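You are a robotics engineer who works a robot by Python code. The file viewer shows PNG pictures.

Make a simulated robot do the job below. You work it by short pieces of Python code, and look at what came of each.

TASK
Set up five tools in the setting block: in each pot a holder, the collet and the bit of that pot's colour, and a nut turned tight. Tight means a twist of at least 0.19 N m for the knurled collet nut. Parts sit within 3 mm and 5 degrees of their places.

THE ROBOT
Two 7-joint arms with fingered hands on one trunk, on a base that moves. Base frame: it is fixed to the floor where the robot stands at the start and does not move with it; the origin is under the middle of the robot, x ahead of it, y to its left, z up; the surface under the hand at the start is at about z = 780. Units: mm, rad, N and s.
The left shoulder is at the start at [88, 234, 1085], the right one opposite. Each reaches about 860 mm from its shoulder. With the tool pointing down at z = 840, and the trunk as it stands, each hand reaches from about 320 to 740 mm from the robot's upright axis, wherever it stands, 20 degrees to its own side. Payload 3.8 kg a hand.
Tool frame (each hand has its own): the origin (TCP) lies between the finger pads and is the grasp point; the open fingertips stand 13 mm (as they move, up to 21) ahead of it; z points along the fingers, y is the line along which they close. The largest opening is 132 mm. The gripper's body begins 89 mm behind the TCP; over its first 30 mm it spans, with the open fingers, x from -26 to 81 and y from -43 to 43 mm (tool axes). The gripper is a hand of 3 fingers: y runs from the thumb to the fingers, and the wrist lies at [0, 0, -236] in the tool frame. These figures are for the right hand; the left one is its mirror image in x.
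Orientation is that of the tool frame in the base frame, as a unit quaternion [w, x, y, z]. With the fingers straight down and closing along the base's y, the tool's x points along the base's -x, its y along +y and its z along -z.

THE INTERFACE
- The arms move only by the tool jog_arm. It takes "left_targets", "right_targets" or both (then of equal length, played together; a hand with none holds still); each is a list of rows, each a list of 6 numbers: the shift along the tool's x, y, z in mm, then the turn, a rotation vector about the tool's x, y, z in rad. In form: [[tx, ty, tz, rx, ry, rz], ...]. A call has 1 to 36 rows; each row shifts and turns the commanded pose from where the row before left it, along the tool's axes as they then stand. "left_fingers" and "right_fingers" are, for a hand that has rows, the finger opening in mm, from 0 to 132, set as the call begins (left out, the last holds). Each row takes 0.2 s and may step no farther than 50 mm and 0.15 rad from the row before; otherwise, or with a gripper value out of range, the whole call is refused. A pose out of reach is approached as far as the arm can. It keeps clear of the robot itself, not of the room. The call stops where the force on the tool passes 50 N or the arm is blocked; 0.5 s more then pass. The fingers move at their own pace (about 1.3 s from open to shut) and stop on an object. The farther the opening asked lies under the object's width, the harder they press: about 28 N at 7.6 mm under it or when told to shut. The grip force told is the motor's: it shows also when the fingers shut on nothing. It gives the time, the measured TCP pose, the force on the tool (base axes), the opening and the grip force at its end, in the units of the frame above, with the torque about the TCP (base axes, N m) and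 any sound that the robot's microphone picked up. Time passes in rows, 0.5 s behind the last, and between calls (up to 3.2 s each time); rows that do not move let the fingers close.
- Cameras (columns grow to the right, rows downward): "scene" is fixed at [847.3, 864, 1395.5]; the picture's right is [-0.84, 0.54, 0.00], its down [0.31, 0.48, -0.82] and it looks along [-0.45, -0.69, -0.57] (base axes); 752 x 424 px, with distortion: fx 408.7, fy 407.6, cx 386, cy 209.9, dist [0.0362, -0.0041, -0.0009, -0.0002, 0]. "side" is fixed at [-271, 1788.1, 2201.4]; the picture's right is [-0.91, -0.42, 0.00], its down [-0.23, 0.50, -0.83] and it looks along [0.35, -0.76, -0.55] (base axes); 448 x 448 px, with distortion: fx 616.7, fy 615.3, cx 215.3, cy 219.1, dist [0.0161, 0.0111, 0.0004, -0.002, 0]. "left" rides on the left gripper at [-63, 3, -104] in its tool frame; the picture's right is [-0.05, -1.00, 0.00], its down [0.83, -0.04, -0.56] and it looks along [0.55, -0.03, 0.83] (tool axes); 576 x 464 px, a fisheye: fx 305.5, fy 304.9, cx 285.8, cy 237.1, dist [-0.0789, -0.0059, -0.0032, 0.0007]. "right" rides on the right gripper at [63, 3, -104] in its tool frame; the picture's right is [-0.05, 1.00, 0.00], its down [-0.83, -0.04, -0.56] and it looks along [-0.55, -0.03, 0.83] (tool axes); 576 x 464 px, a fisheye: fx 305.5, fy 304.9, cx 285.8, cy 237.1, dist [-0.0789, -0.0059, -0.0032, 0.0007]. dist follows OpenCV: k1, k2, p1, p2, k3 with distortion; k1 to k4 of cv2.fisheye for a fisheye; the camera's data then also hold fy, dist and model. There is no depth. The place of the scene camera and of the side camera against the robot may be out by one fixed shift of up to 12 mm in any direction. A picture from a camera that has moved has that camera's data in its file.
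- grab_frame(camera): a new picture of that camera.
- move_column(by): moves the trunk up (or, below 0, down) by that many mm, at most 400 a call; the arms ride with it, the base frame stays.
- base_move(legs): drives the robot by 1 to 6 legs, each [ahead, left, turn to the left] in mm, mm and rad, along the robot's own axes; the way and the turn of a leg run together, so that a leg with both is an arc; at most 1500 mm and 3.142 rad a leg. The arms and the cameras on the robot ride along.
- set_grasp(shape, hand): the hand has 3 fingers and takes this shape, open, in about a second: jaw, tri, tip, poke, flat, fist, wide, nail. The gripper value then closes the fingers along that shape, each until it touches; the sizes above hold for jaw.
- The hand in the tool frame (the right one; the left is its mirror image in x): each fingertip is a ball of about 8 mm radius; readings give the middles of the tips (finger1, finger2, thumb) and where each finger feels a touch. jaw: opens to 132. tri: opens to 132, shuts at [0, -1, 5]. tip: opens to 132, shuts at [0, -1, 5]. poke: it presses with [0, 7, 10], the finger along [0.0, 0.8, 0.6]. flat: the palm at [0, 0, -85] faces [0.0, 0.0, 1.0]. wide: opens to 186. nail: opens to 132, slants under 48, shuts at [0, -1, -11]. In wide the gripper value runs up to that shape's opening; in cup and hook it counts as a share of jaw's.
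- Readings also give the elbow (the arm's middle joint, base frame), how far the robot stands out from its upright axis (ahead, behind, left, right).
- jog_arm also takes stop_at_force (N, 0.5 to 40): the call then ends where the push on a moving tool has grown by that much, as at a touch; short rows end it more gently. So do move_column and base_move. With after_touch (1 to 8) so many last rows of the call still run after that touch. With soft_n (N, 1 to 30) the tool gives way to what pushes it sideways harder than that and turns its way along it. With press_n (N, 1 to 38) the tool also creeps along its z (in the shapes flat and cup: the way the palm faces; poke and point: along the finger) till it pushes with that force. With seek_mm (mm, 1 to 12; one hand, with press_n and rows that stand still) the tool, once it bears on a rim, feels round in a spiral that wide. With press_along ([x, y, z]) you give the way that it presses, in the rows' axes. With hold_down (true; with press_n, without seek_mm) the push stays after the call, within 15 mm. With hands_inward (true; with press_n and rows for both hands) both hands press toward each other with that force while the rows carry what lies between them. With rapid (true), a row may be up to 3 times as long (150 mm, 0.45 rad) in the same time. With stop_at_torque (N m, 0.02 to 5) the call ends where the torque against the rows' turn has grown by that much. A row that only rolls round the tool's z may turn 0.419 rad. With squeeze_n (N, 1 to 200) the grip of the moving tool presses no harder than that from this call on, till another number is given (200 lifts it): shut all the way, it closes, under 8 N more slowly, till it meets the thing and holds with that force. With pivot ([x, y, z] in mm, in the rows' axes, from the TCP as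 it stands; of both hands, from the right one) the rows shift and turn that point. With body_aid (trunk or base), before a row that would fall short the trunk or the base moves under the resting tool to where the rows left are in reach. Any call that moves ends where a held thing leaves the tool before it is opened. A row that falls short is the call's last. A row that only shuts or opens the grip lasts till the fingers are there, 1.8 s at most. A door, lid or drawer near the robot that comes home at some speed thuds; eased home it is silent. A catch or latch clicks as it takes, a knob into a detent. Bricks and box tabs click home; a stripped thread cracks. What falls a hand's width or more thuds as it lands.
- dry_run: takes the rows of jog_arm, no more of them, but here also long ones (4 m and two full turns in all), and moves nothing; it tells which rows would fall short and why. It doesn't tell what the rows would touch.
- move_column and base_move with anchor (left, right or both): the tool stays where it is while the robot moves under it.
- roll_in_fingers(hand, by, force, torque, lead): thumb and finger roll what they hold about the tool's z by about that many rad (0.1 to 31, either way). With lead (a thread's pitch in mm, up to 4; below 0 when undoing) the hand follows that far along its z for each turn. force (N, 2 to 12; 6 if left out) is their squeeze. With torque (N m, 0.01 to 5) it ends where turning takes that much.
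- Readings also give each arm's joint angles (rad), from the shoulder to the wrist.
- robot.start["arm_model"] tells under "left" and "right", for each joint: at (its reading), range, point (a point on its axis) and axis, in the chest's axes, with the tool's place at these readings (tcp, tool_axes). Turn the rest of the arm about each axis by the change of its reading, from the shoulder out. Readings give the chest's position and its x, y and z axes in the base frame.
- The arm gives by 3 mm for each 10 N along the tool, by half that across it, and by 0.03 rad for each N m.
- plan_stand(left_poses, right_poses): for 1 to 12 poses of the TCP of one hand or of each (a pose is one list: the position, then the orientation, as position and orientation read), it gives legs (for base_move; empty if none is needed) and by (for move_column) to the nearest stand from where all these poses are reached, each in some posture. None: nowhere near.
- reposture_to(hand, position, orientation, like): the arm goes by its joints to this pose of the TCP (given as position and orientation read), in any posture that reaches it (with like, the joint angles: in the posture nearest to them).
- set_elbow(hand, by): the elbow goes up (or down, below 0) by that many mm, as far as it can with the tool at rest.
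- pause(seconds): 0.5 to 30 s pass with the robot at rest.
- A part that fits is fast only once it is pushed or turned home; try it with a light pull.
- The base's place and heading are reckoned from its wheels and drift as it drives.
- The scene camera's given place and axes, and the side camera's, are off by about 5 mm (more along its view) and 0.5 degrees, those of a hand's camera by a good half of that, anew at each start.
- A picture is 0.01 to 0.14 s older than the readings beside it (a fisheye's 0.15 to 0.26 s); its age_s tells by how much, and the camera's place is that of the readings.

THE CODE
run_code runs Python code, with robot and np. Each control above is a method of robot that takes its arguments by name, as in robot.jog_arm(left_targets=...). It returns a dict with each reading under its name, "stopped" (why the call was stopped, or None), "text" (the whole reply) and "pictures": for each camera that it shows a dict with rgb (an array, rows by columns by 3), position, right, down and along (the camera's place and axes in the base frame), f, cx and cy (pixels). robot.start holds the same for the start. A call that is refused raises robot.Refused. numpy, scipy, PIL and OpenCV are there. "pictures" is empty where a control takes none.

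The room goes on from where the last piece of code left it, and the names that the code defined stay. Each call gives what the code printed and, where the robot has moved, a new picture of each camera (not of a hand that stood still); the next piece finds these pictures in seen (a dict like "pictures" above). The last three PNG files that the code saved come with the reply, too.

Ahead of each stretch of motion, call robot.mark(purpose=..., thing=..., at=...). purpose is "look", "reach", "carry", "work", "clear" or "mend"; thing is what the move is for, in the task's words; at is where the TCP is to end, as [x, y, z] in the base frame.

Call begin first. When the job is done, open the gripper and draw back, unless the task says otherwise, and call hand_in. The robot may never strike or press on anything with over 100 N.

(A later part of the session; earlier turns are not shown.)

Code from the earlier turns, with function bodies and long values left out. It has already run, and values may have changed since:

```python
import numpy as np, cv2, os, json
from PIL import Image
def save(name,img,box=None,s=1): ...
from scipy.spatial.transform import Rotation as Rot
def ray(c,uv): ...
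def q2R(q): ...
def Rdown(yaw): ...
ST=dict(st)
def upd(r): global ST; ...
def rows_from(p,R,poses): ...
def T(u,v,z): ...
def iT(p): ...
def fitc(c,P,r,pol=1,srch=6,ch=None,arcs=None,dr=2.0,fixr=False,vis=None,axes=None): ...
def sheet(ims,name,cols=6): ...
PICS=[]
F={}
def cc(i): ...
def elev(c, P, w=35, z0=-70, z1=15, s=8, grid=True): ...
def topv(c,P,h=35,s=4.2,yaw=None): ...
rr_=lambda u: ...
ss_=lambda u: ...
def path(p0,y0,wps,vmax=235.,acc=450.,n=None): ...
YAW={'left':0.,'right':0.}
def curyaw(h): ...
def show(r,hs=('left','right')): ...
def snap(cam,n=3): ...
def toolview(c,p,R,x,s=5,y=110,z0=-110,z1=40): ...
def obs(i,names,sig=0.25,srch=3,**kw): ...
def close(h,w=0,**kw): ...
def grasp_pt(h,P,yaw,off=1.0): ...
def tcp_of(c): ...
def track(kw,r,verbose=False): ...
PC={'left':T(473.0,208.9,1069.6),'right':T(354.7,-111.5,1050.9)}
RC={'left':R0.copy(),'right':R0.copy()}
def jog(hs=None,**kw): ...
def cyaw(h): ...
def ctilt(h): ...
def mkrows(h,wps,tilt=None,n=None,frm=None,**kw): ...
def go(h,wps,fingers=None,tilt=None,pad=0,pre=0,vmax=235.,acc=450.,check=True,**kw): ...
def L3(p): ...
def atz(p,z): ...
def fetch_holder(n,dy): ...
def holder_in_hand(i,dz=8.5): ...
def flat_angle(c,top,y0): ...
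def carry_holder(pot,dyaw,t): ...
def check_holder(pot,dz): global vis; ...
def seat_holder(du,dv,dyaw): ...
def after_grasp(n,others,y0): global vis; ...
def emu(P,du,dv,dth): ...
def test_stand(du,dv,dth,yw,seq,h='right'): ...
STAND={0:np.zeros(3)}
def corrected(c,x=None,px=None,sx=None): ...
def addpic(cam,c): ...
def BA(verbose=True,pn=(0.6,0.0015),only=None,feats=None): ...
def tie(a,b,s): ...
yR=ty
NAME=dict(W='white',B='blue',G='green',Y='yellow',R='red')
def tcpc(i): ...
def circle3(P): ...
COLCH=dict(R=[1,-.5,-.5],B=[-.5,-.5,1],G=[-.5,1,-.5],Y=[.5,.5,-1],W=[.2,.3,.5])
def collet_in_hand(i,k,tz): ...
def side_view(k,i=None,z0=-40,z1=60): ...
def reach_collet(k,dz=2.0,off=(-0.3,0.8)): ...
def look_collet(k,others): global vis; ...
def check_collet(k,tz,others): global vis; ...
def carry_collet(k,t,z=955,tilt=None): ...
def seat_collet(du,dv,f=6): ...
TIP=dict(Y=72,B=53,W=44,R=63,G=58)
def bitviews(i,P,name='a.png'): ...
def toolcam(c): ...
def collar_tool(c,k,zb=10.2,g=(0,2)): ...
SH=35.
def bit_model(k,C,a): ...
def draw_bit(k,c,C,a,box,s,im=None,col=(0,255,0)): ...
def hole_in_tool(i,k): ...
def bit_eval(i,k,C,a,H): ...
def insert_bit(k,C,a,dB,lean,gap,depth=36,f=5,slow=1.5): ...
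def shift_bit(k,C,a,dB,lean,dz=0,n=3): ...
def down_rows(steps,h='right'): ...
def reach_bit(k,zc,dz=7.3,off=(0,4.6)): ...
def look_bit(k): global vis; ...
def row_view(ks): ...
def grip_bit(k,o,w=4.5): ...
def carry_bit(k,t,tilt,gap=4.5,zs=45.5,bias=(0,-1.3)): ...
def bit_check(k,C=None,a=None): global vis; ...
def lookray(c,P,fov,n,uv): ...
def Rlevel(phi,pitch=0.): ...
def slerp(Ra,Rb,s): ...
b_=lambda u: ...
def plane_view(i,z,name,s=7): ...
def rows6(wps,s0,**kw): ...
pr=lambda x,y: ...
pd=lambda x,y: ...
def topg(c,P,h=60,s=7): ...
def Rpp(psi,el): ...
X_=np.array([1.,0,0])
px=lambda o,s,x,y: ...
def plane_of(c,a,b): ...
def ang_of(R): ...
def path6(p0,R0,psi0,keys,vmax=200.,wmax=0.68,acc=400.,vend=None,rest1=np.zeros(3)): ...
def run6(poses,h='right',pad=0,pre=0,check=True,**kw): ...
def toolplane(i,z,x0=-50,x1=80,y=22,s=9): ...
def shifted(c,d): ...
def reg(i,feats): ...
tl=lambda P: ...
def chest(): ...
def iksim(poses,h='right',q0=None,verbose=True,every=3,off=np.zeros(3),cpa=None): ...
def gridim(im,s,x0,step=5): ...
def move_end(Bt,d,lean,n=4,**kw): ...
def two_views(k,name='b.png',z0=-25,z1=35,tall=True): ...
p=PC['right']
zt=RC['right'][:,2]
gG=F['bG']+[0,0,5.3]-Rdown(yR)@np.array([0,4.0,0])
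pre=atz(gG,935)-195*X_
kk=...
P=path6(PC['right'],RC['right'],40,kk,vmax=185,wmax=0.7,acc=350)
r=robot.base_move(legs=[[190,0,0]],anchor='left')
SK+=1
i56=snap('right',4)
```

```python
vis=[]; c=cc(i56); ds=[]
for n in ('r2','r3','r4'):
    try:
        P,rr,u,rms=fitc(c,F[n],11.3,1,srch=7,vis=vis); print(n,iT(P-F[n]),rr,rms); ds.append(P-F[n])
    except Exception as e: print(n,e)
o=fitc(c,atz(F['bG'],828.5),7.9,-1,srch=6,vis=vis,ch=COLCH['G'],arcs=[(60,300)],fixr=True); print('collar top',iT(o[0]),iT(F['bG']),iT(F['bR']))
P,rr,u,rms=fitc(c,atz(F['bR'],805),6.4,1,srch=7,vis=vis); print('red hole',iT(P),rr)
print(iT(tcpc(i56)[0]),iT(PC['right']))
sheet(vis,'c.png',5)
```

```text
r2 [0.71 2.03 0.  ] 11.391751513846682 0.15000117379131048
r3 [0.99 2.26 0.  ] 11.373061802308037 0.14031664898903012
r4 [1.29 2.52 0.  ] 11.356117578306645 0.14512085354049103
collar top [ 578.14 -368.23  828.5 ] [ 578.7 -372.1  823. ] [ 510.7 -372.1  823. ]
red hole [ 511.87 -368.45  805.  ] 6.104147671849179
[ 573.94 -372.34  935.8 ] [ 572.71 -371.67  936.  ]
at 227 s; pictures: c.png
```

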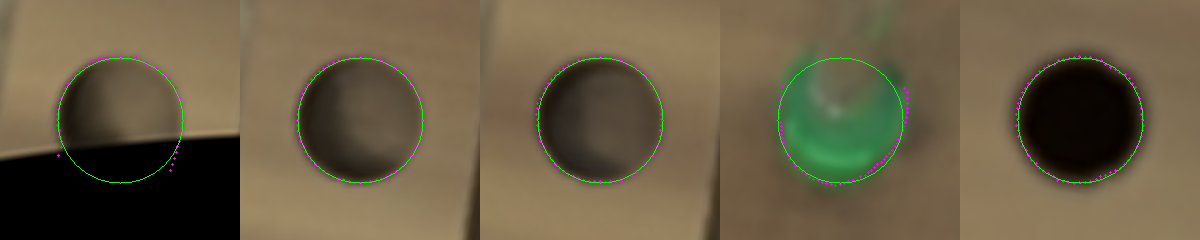

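```python
g=T(579.2,-371.9,827.6)
r=go('right',[(atz(g,905),yR,110,8),(g+[0,0,10],yR,110,3),(g,yR,25)],pad=1)
i57,o=look_bit('G')
def grip_view(idx,name='a.png',box=(255,170,335,260),s=9):
    ims=[np.array(Image.fromarray(PICS[j]['rgb']).crop(box).resize(((box[2]-box[0])*s,(box[3]-box[1])*s),Image.BICUBIC)) for j in idx]
    for im in ims: im[::45,::5]=(0,255,0); im[::5,::45]=(0,255,0)
    sheet(ims,name,len(ims))
grip_view([38,i57])
```

```text
t=229.2 stop=None
 right p=[ 510.2 -463.6  827.5] uv=[ 580.54 -371.76] yaw-ty=0.2 tilt=[0.16 1.99] F=[-0.4, -0.2, -0.1] M=[0.01, 0.02, -0.02] w=29.8 gf=0.1
   tips=[[12.0, 24.0, 5.1], [-12.2, 24.9, 6.0], [0.3, -25.3, 5.2]] q=[1.292, 1.587, -0.848, 1.541, 1.639, -1.496, -1.089]
  | right joints allow a turn about the tool's z of: [4.014, -1.92]
  right cmd [ 579.2 -371.9  827.6] meas-cmd [ 1.34  0.14 -0.1 ] rot [ 0.17  1.99 -3.88] cmd tilt [0. 0.]
z 827.8921913633317 collar bottom edge in tool [-1.31  4.82 10.69]
at 229 s; pictures: scene, right, side, c.png, a.png
```

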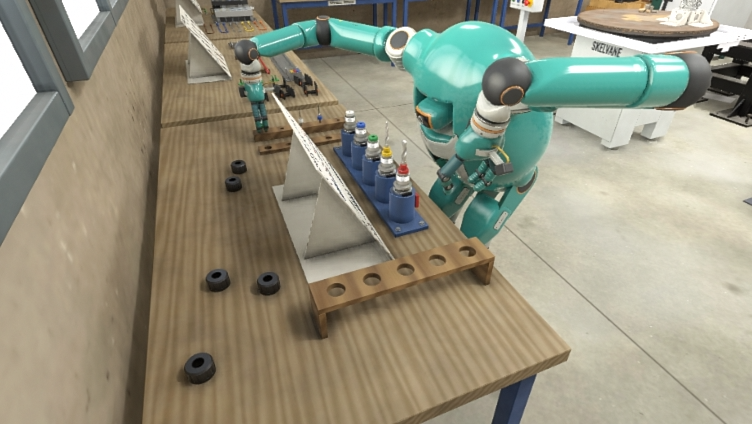

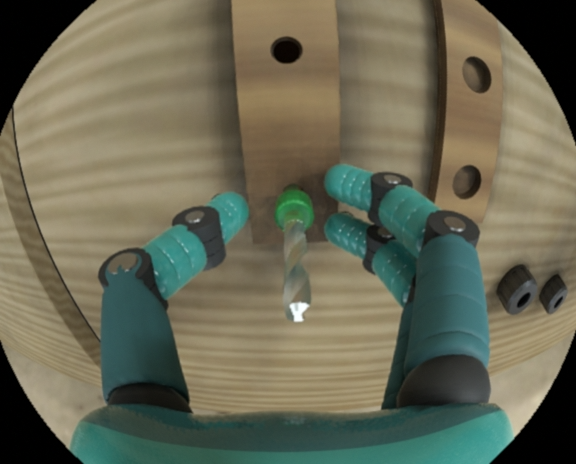

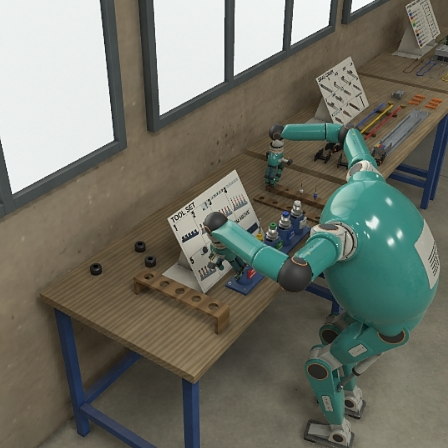

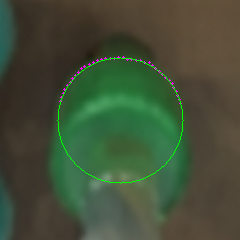

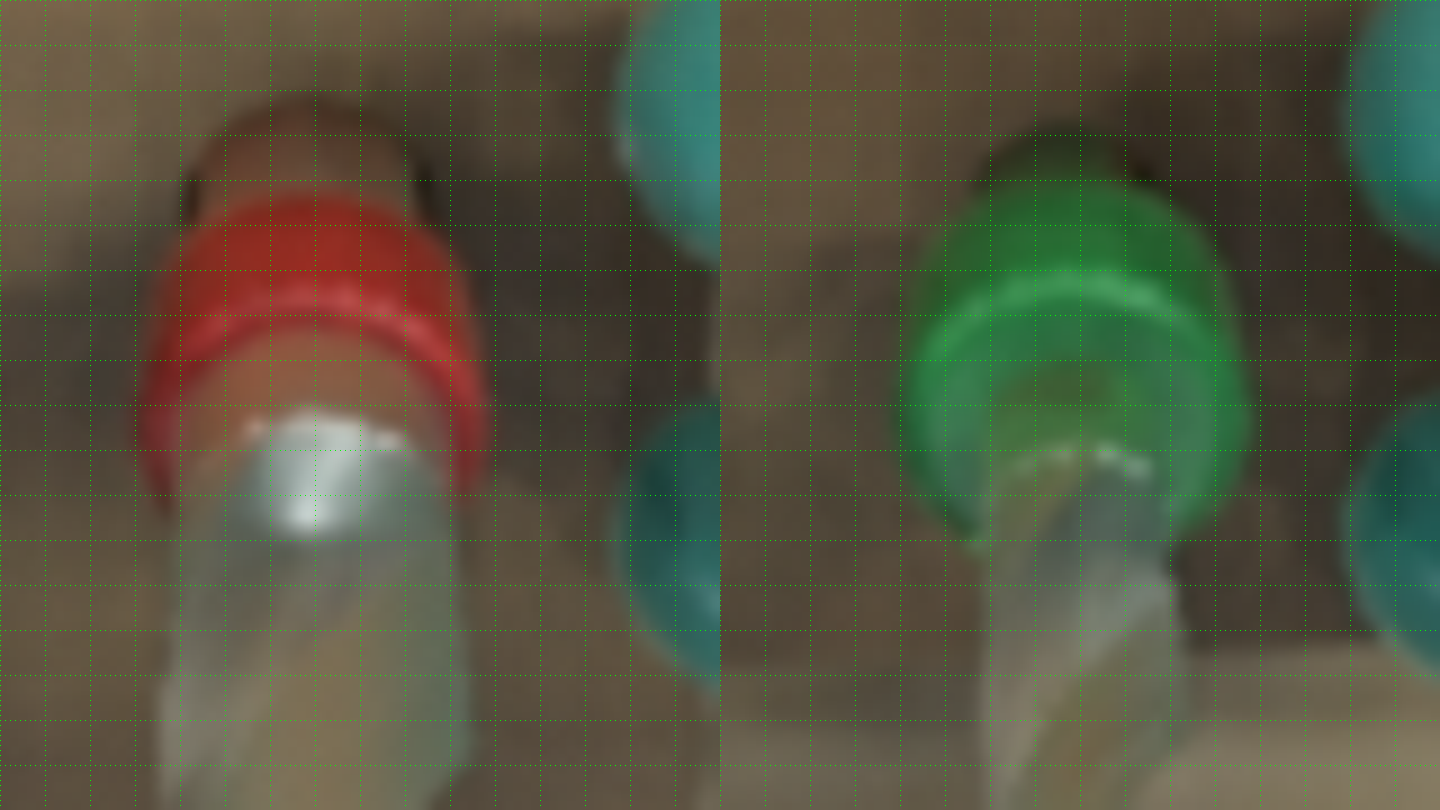

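```python
d=RC['right'].T@T(0.6,0.4,-1.3)
r=jog(right_targets=[[*map(float,d),0,0,0]]+[[0.]*6]*7,right_fingers=3.0,squeeze_n=6)
i58=snap('right',3); grip_view([39,i57,i58]); print(circle3(ST['right_fingertips']))
```

```text
t=230.8 stop=None
 right p=[ 511.6 -464.4  826.1] uv=[ 582.05 -372.32] yaw-ty=0.2 tilt=[0.16 1.99] F=[-0.1, 0.4, 0.2] M=[0.0, 0.02, -0.03] w=7.9 gf=5.5
   tips=[[12.0, 13.0, 5.4], [-12.1, 12.6, 5.0], [0.1, -11.2, 3.9]] q=[1.29, 1.583, -0.848, 1.536, 1.637, -1.494, -1.093]
  | left_mean force: [0.18, 0.03, -0.08]
  | right_mean force: [-0.1, 0.12, 0.29]
  | right_touch: [[5.9, 8.6, 5.9], [-6.6, 7.7, 4.8], [0.5, -3.8, 3.8]]
  | right joints allow a turn about the tool's z of: [4.014, -1.92]
  right cmd [ 579.8 -371.5  826.3] meas-cmd [ 2.25 -0.82 -0.2 ] rot [ 0.17  1.99 -3.88] cmd tilt [0. 0.]
(array([0.1 , 3.83]), np.float64(15.026347580844734))
at 231 s; pictures: scene, right, side
```

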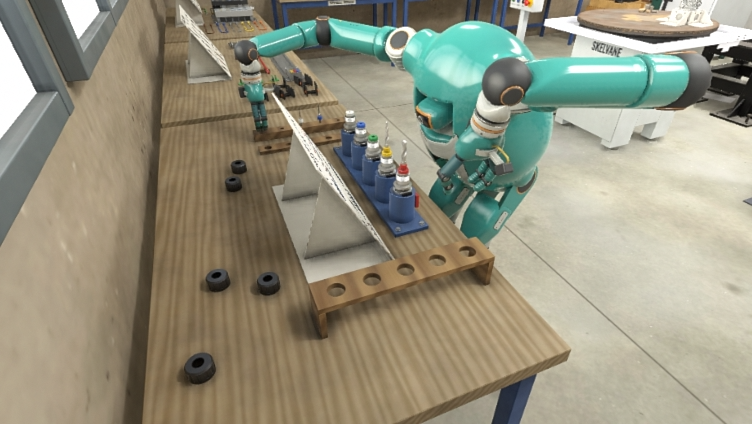

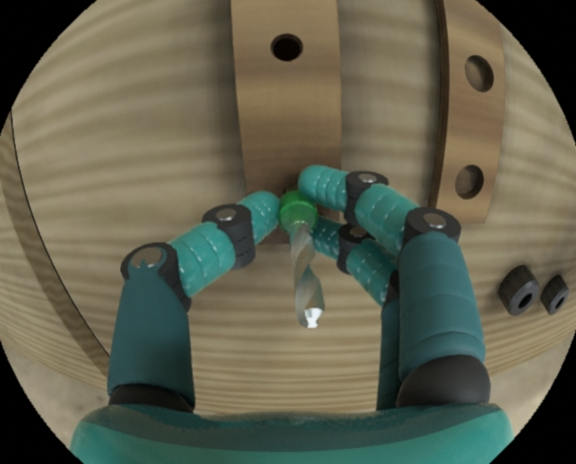

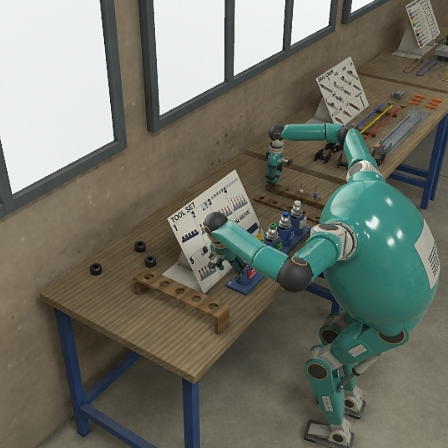

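```python
def bit_from_pixels(i,k,tip_px,C):
    """axis (as dx/dz, dy/dz toward the shank) from the tip's pixel and the collar's middle C in the tool frame"""
    tc=toolcam(PICS[i]); o=np.array(tc['position']); d=ray(tc,tip_px); C=np.array(C,float); b=(o-C)@d; q=b*b-((o-C)@(o-C)-TIP[k]**2)
    out=[]
    for s in(-1,1):
        P=o+d*(-b+s*np.sqrt(max(q,0))); a=(C-P)/(C-P)[2]; out.append(a[:2])
    return min(out,key=np.linalg.norm)
grip_view([i57,i58],'a.png',box=(265,175,335,335),s=7)
for j,z in((i57,-0.9),(i58,-2.4)):
    vis=[]; o=fitc(toolcam(PICS[j]),[0,5,z],7.9,-1,srch=4,vis=vis,ch=COLCH['G'],arcs=[(60,140),(220,300)],fixr=True); print(o[0],o[3])
Image.fromarray(np.hstack([draw_bit('G',toolcam(PICS[i57]),(-0.3,4.9,4.8),(0,0),(265,175,335,335),7),draw_bit('G',toolcam(PICS[i58]),(0.5,6.5,3.3),(0,-0.03),(265,175,335,335),7)])).save('b.png')
```

```text
[-0.12  4.78 -0.9 ] 0.16069553486335458
[-0.08  6.35 -2.4 ] 0.4857778498198112
at 231 s; pictures: a.png, b.png
```

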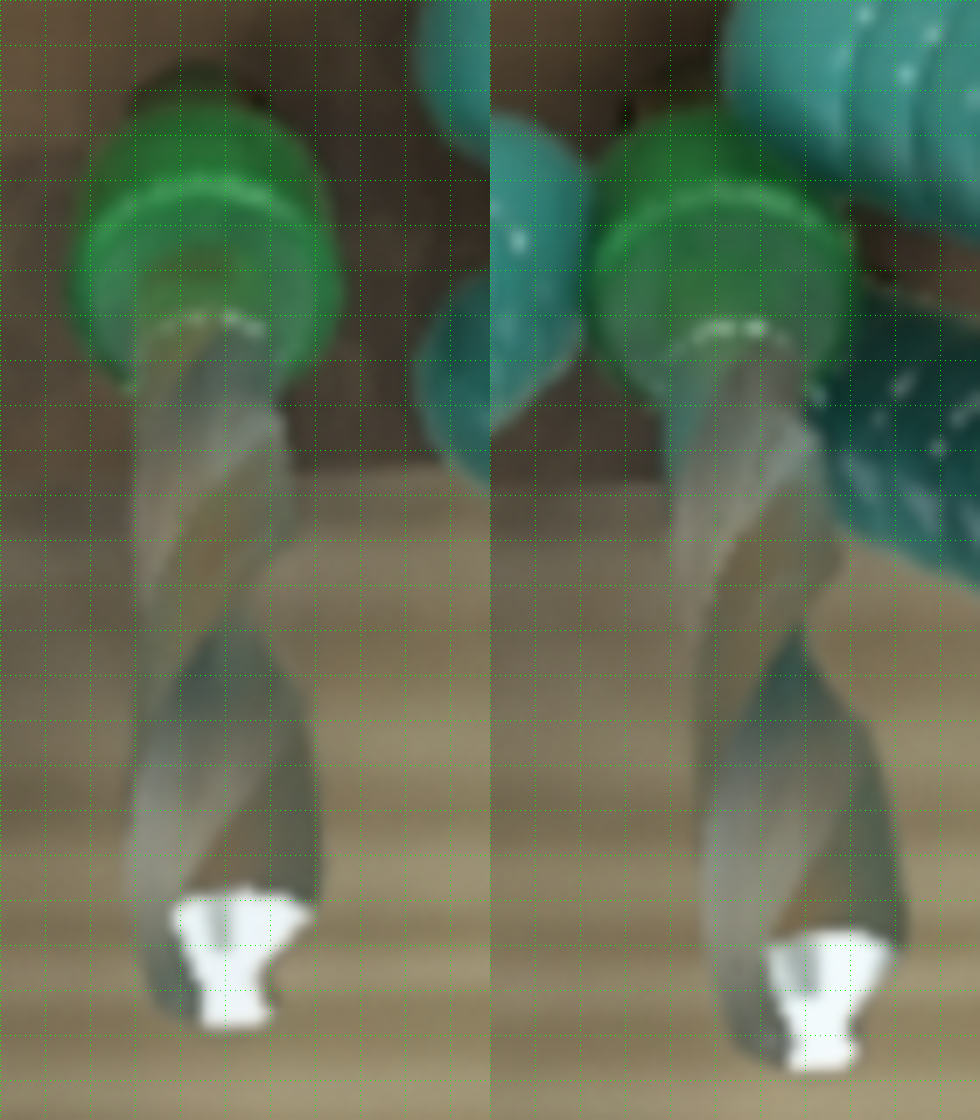

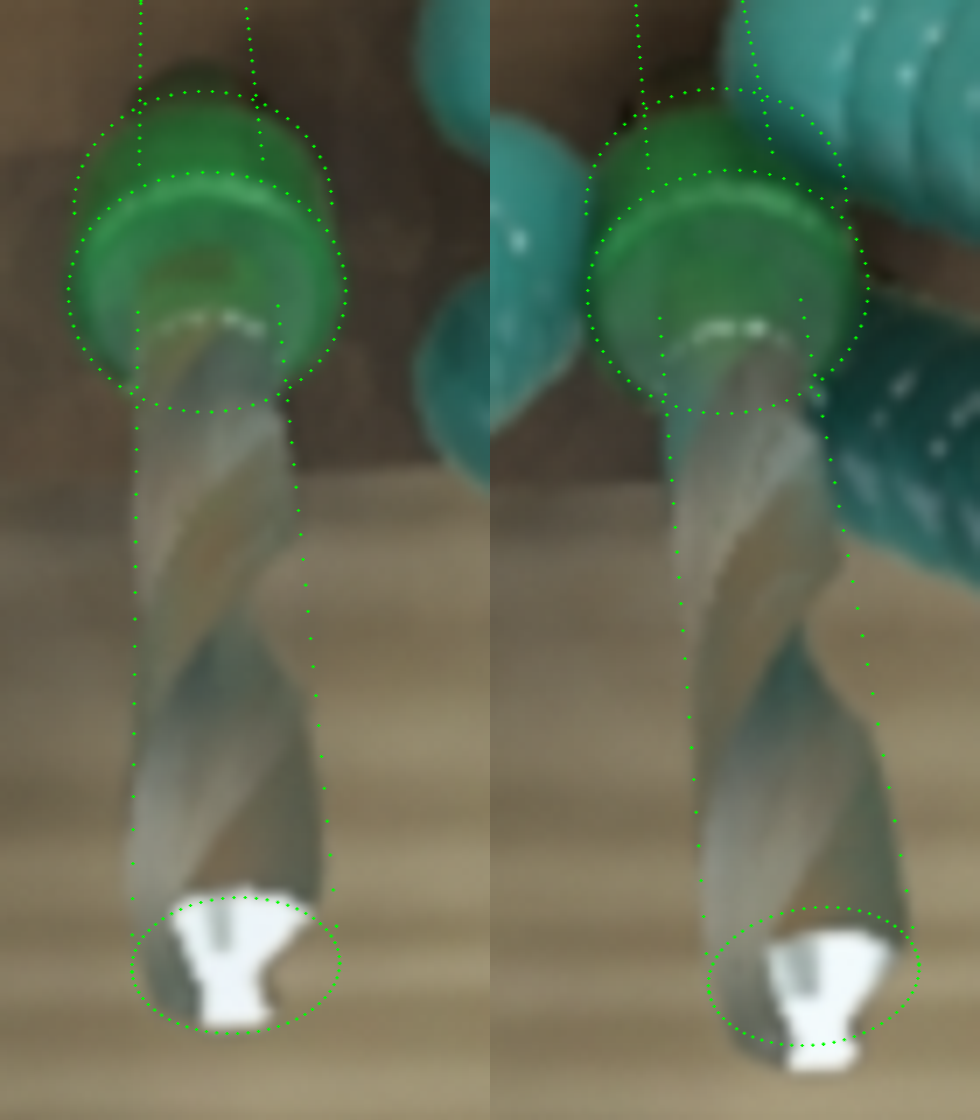

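```python
def carry2(k,C,a,gap=4.5,bias=(-0.4,0.3),vmax=150.,acc=260.):
    C_,a_,_,_=bit_model(k,C,a); Bt=C_+(5.5+SH)*a_; tilt=np.array([a[1],-a[0],0.])
    p=PC['right']; Rt=Rdown(yR)@Rot.from_rotvec(tilt).as_matrix(); tgt=F['k'+k]+T(*bias,gap)-Rt@Bt
    robot.mark(purpose='carry',thing='%s bit into the %s collet'%(NAME[k],NAME[k]),at=L3(atz(tgt,938)))
    u0,v0,_=iT(p); u1,v1,_=iT(tgt); zc=tgt[2]+24
    wps=[(p+[0,0,30],yR,40,4),(atz(p,885),yR,100,25),(T(u1+(u0-u1)*0.3,min(-225,v1-90),zc-12),yR,None,45),(atz(tgt,zc),yR,None,12),(tgt+[0,0,9],yR,45,2),(tgt,yR,18)]
    pl=path(p,yR,wps,vmax=vmax,acc=acc); poses=[]
    for pp,yy in pl:
        w=np.clip((pp[2]-p[2]-35)/100,0,1); poses.append((pp,Rdown(yy)@Rot.from_rotvec(tilt*w).as_matrix()))
    print(len(poses),iT(tgt)); return run6(poses,pad=int(len(poses)<36))
CG,aG=(0,6.35,3.3),(0.017,-0.028)
r=carry2('G',CG,aG,vmax=165.)
i59,iL=two_views('G'); grip_view([i58,i59],'c.png',box=(265,135,335,335),s=6)
```

```text
27 [335.59  53.06 976.19]
t=236.6 stop=None
 right p=[341.4  -3.7 974.7] uv=[337.21  53.44] yaw-ty=0.2 tilt=[-25.22 -13.97] F=[0.1, 0.3, -0.8] M=[-0.03, -0.02, -0.01] w=5.6 gf=6.1
   tips=[[12.0, 13.0, 5.4], [-11.6, 11.0, 4.9], [0.1, -11.2, 3.9]] q=[2.15, 0.78, -1.058, 2.103, 1.878, -1.716, 0.454]
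  | right_touch: [[7.3, 8.7, 4.7], [-6.4, 7.5, 5.2], [0.4, -3.7, 3.9]]
  | right joints allow a turn about the tool's z of: [2.967, -3.491]
  right cmd [335.59  53.06 976.19] meas-cmd [ 1.62  0.37 -1.49] rot [ 2.72  3.13 -3.86] cmd tilt [-28. -17.]
[338.27  54.93 974.86]
at 237 s; pictures: scene, right, side, a.png, b.png, c.png
```

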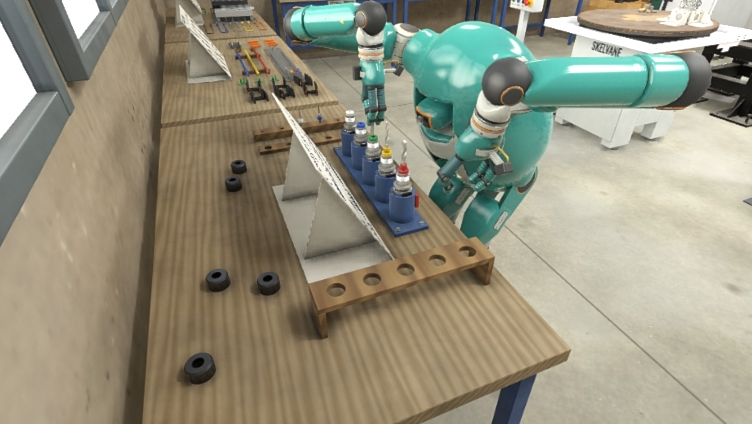

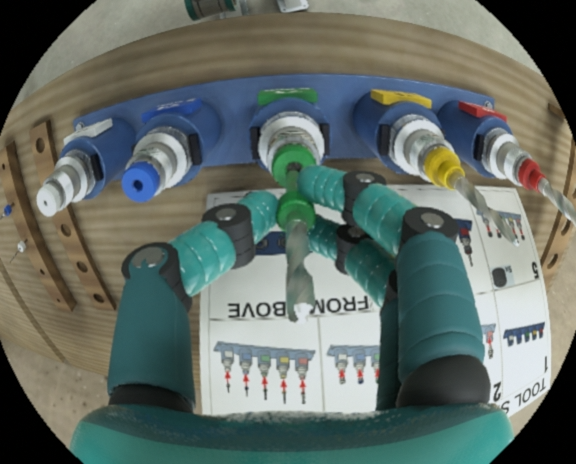

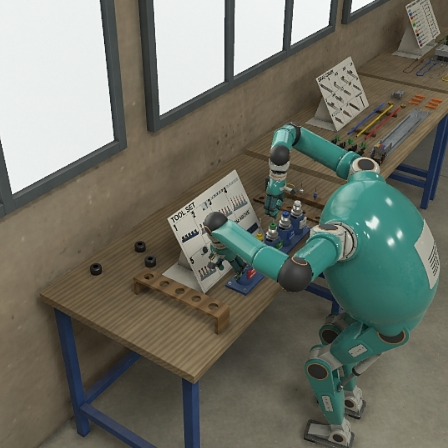

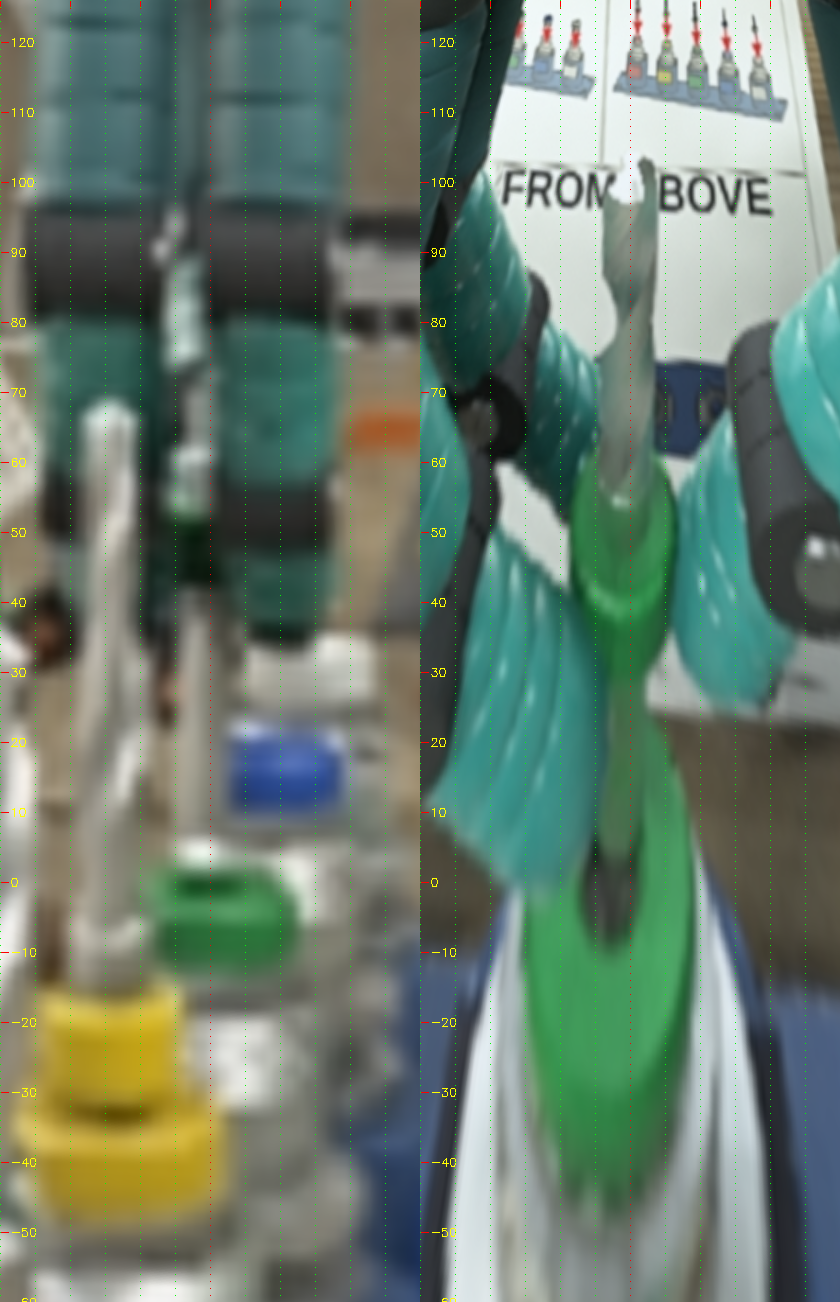

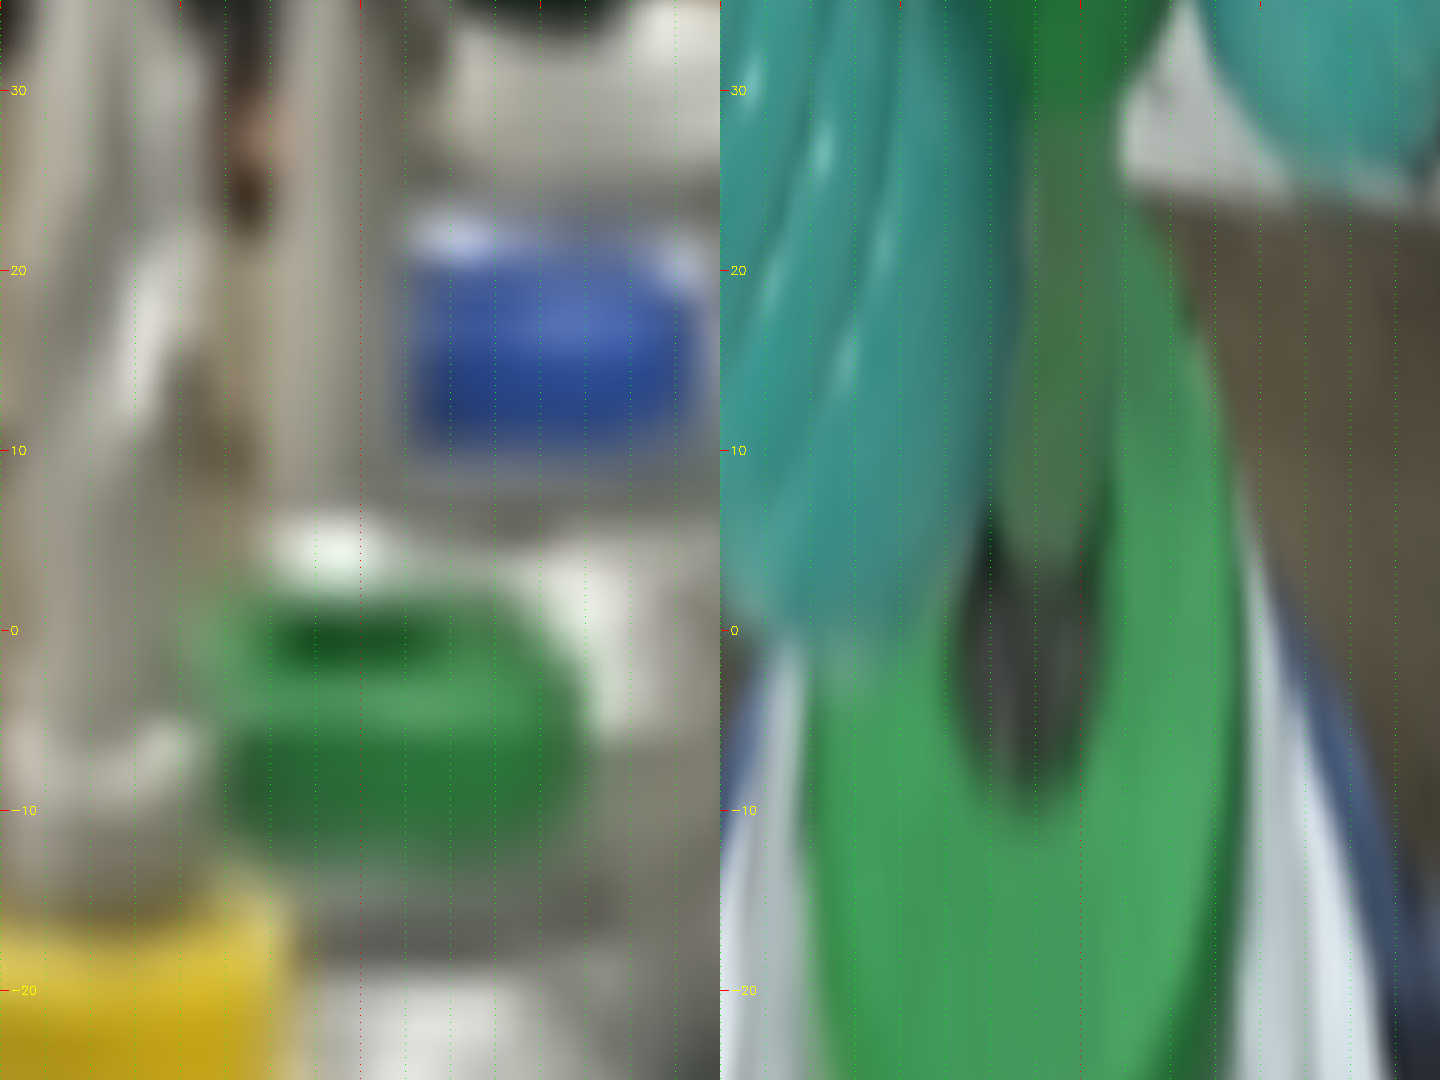

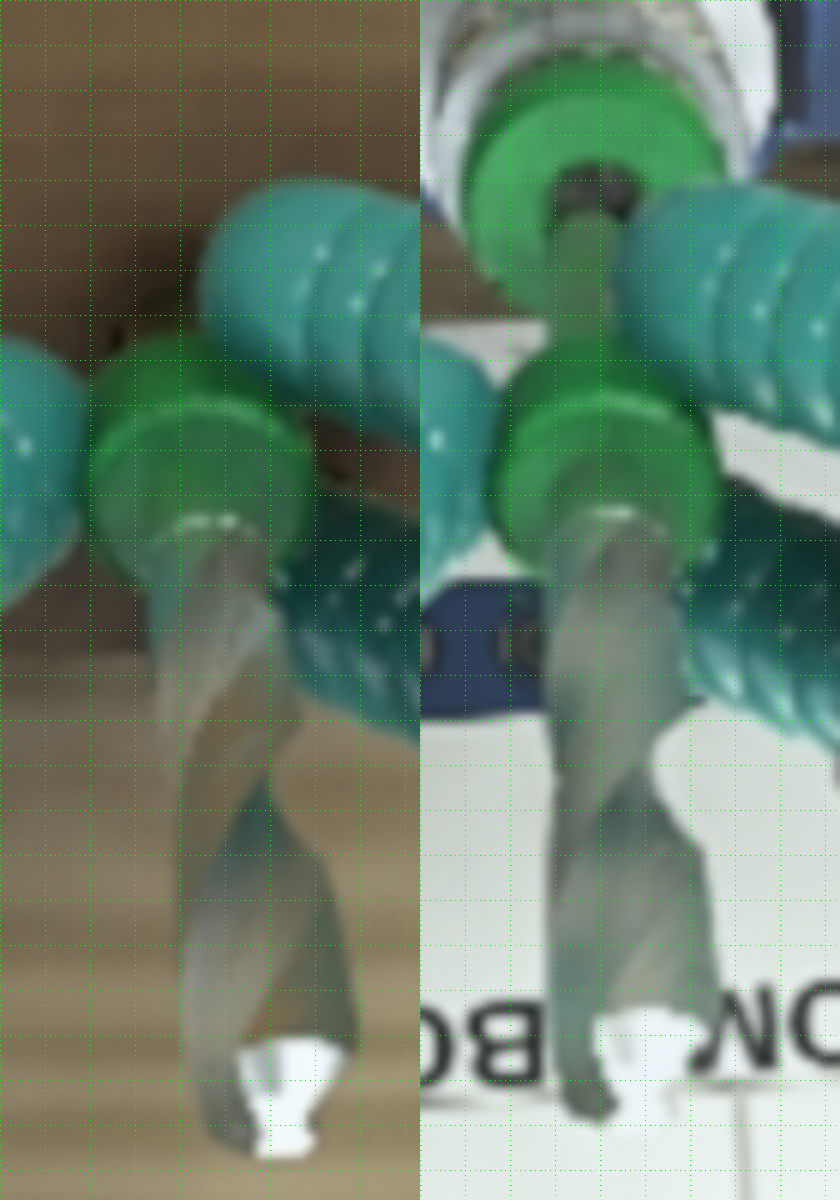

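```python
vis=[]; o=fitc(toolcam(PICS[i59]),[0,5.5,-2.2],7.9,-1,srch=3,vis=vis,ch=COLCH['G'],arcs=[(60,140),(220,300)],fixr=True); print(o[0],o[3])
CG,aG=(0.1,5.5,3.4),(0.0,-0.008)
Image.fromarray(draw_bit('G',toolcam(PICS[i59]),CG,aG,(265,135,335,335),6)).save('a.png')
H=hole_in_tool(i59,'G'); B,w=bit_eval(i59,'G',CG,aG,H[0])
def top_view(i,k,z=0,h=16,s=26):
    im=topv(cc(i),F['k'+k]+[0,0,z],h,s); n=im.shape[0]
    for x in np.arange(-15,15.1,2.5):
        j=int((h-x)*s); col=(255,0,0) if x==0 else (255,255,0); im[j,::6]=col; im[::6,j]=col
    return im
Image.fromarray(top_view(i59,'G')).save('b.png')
```

```text
[-0.05  5.38 -2.2 ] 0.578140124724737
hole-map [0.26 3.21 0.  ] cap-map [0.66 3.1  0.  ]
end - hole [ 2.51 -1.17  3.04] world lean (u,v per down) mrad [14.69 17.97]
at 237 s; pictures: a.png, b.png
```

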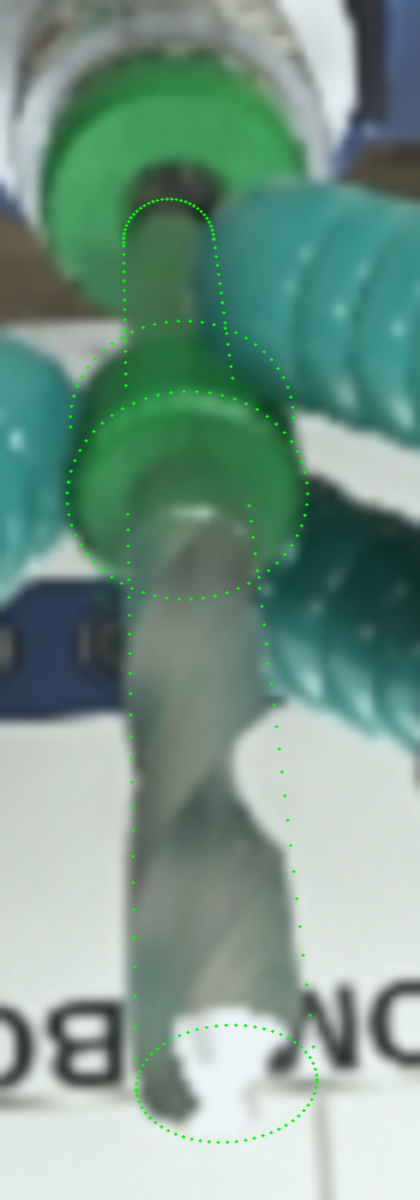

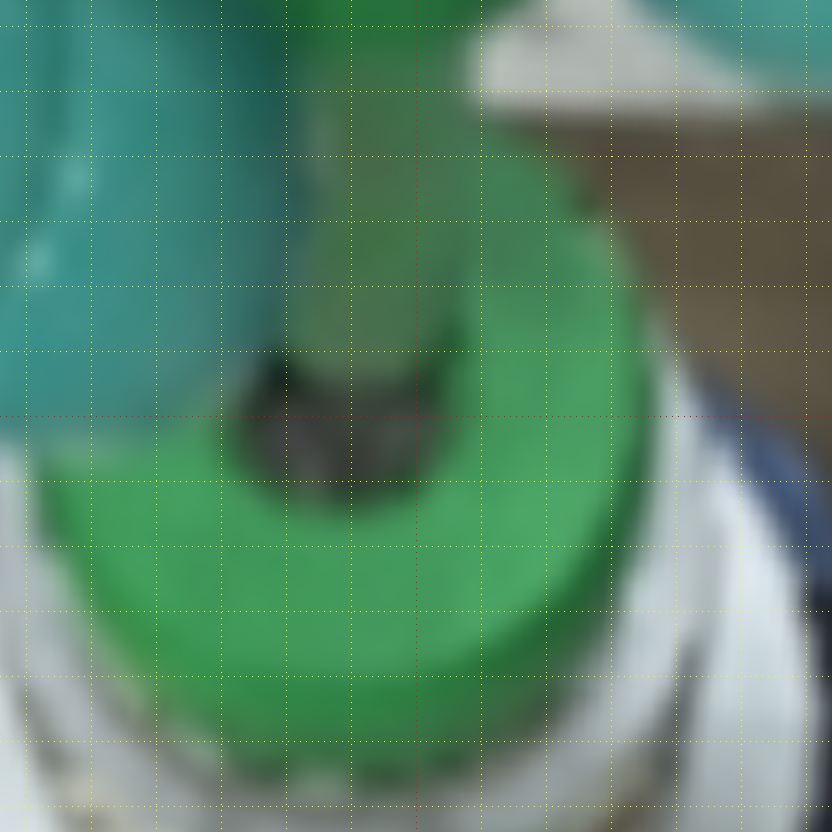

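```python
Bt=np.array([0.8,5.2,42.])
r=move_end(Bt,(-1.1,0.9,-5.2),(-0.007,-0.018),n=3,stop_at_force=2.5)
def views2(k,name='b.png'):
    i=snap('right',5); j=snap('left',6); print(iT(tcpc(i)[0]))
    A=gridim(elev(cc(j),F['k'+k],w=14,z0=-14,z1=28,s=19.8),19.8,-14,2.5); B=top_view(i,k); n=min(len(A),len(B))
    Image.fromarray(np.hstack([A[:n],B[:n]])).save(name); return i,j
i60,iL=views2('G')
```

```text
t=237.6 stop=None
 right p=[339.6  -2.1 968.7] uv=[335.17  54.71] yaw-ty=0.1 tilt=[-14.94 -10.79] F=[1.0, 0.4, -0.6] M=[0.0, 0.01, -0.03] w=5.2 gf=5.6
   tips=[[11.3, 11.4, 5.6], [-11.6, 11.0, 4.9], [0.1, -11.2, 3.9]] q=[2.147, 0.768, -1.068, 2.098, 1.874, -1.717, 0.457]
  | right_touch: [[7.6, 8.3, 5.5], [-5.6, 7.8, 4.7], [1.6, -3.9, 5.1]]
  | right joints allow a turn about the tool's z of: [2.967, -3.491]
  right cmd [334.79  54.72 971.09] meas-cmd [ 0.38 -0.   -2.39] rot [-4.96 -0.77 -1.81] cmd tilt [-10. -10.]
[335.18  53.7  969.67]
at 238 s; pictures: scene, right, side, b.png
```

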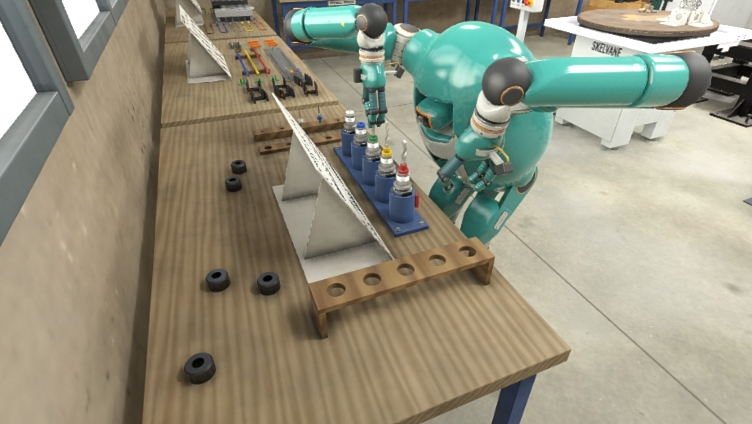

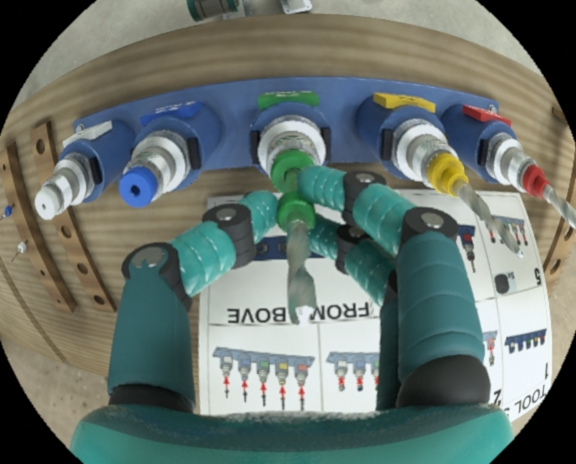

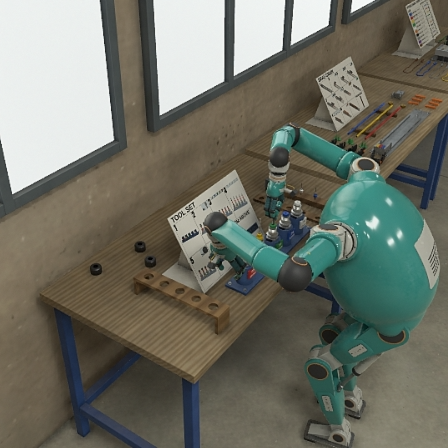

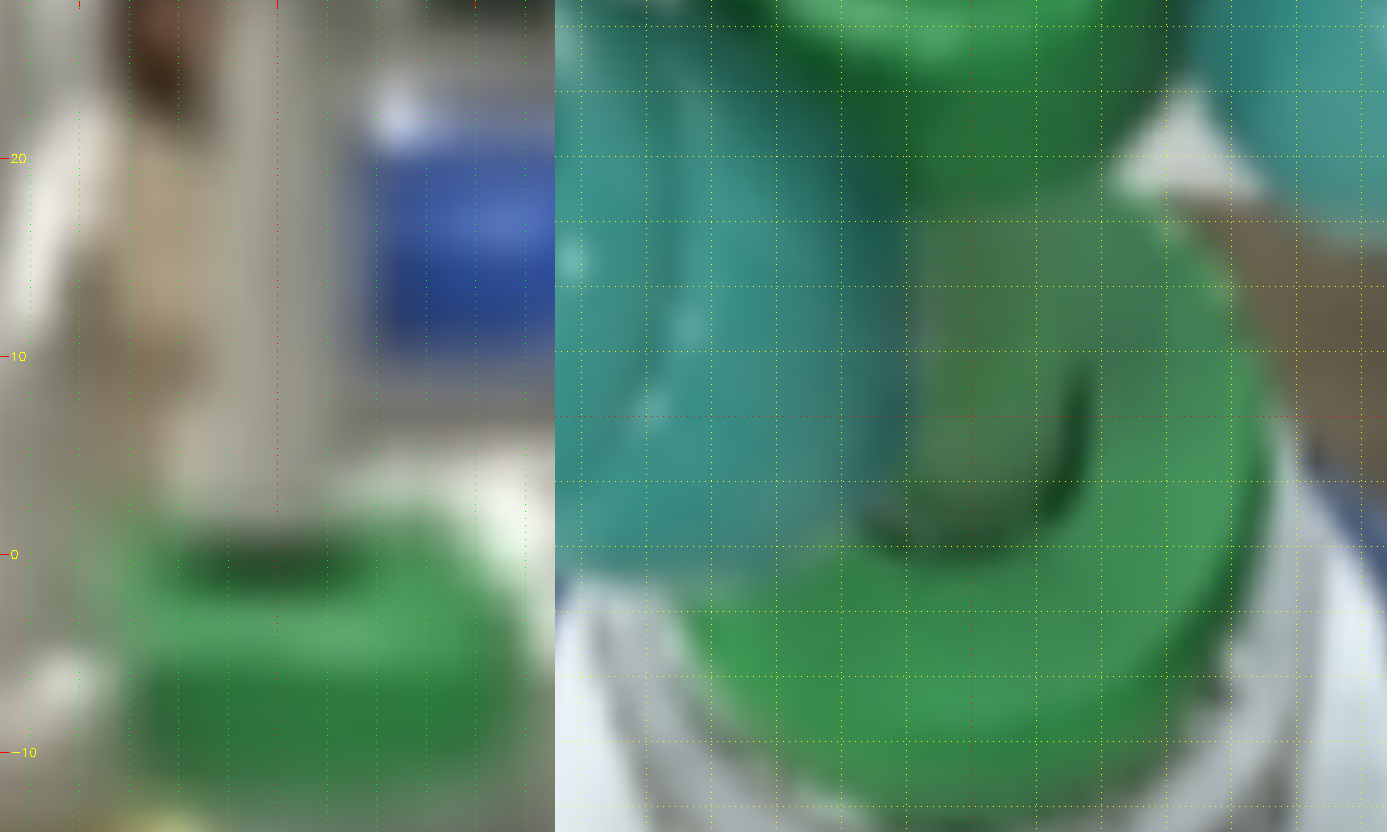

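```python
def lower(d=(0,0),total=28.5,f=2.5,slow=(0.9,1.9,3,4.2,5.8,8)):
    p,R=PC['right'],RC['right']; zs=list(slow); 
    while zs[-1]<total-5: zs.append(zs[-1]+4.5)
    zs.append(total)
    poses=[(p+T(d[0]*min(1,(j+1)/2),d[1]*min(1,(j+1)/2),-z),R) for j,z in enumerate(zs)]
    return run6(poses,check=False,stop_at_force=f)
r=lower((0.2,-0.3))
i61,iL=views2('G')
```

```text
t=240.2 stop=None
 right p=[341.9  -2.1 942.5] uv=[337.44  55.1 ] yaw-ty=0.1 tilt=[-14.94 -10.79] F=[0.1, 0.7, 0.6] M=[-0.02, -0.01, 0.01] w=5.1 gf=6.2
   tips=[[11.3, 11.4, 5.6], [-11.6, 11.0, 4.9], [0.1, -11.2, 3.9]] q=[2.114, 0.768, -1.121, 2.129, 1.817, -1.672, 0.463]
  | right_touch: [[6.5, 8.7, 4.3], [-7.1, 7.5, 8.0], [0.6, -4.6, 4.5]]
  | right joints allow a turn about the tool's z of: [2.618, -3.491]
  right cmd [334.99  54.42 942.59] meas-cmd [ 2.45  0.68 -0.09] rot [-4.96 -0.77 -1.81] cmd tilt [-10. -10.]
[336.67  54.71 942.55]
at 240 s; pictures: scene, right, side, b.png
```

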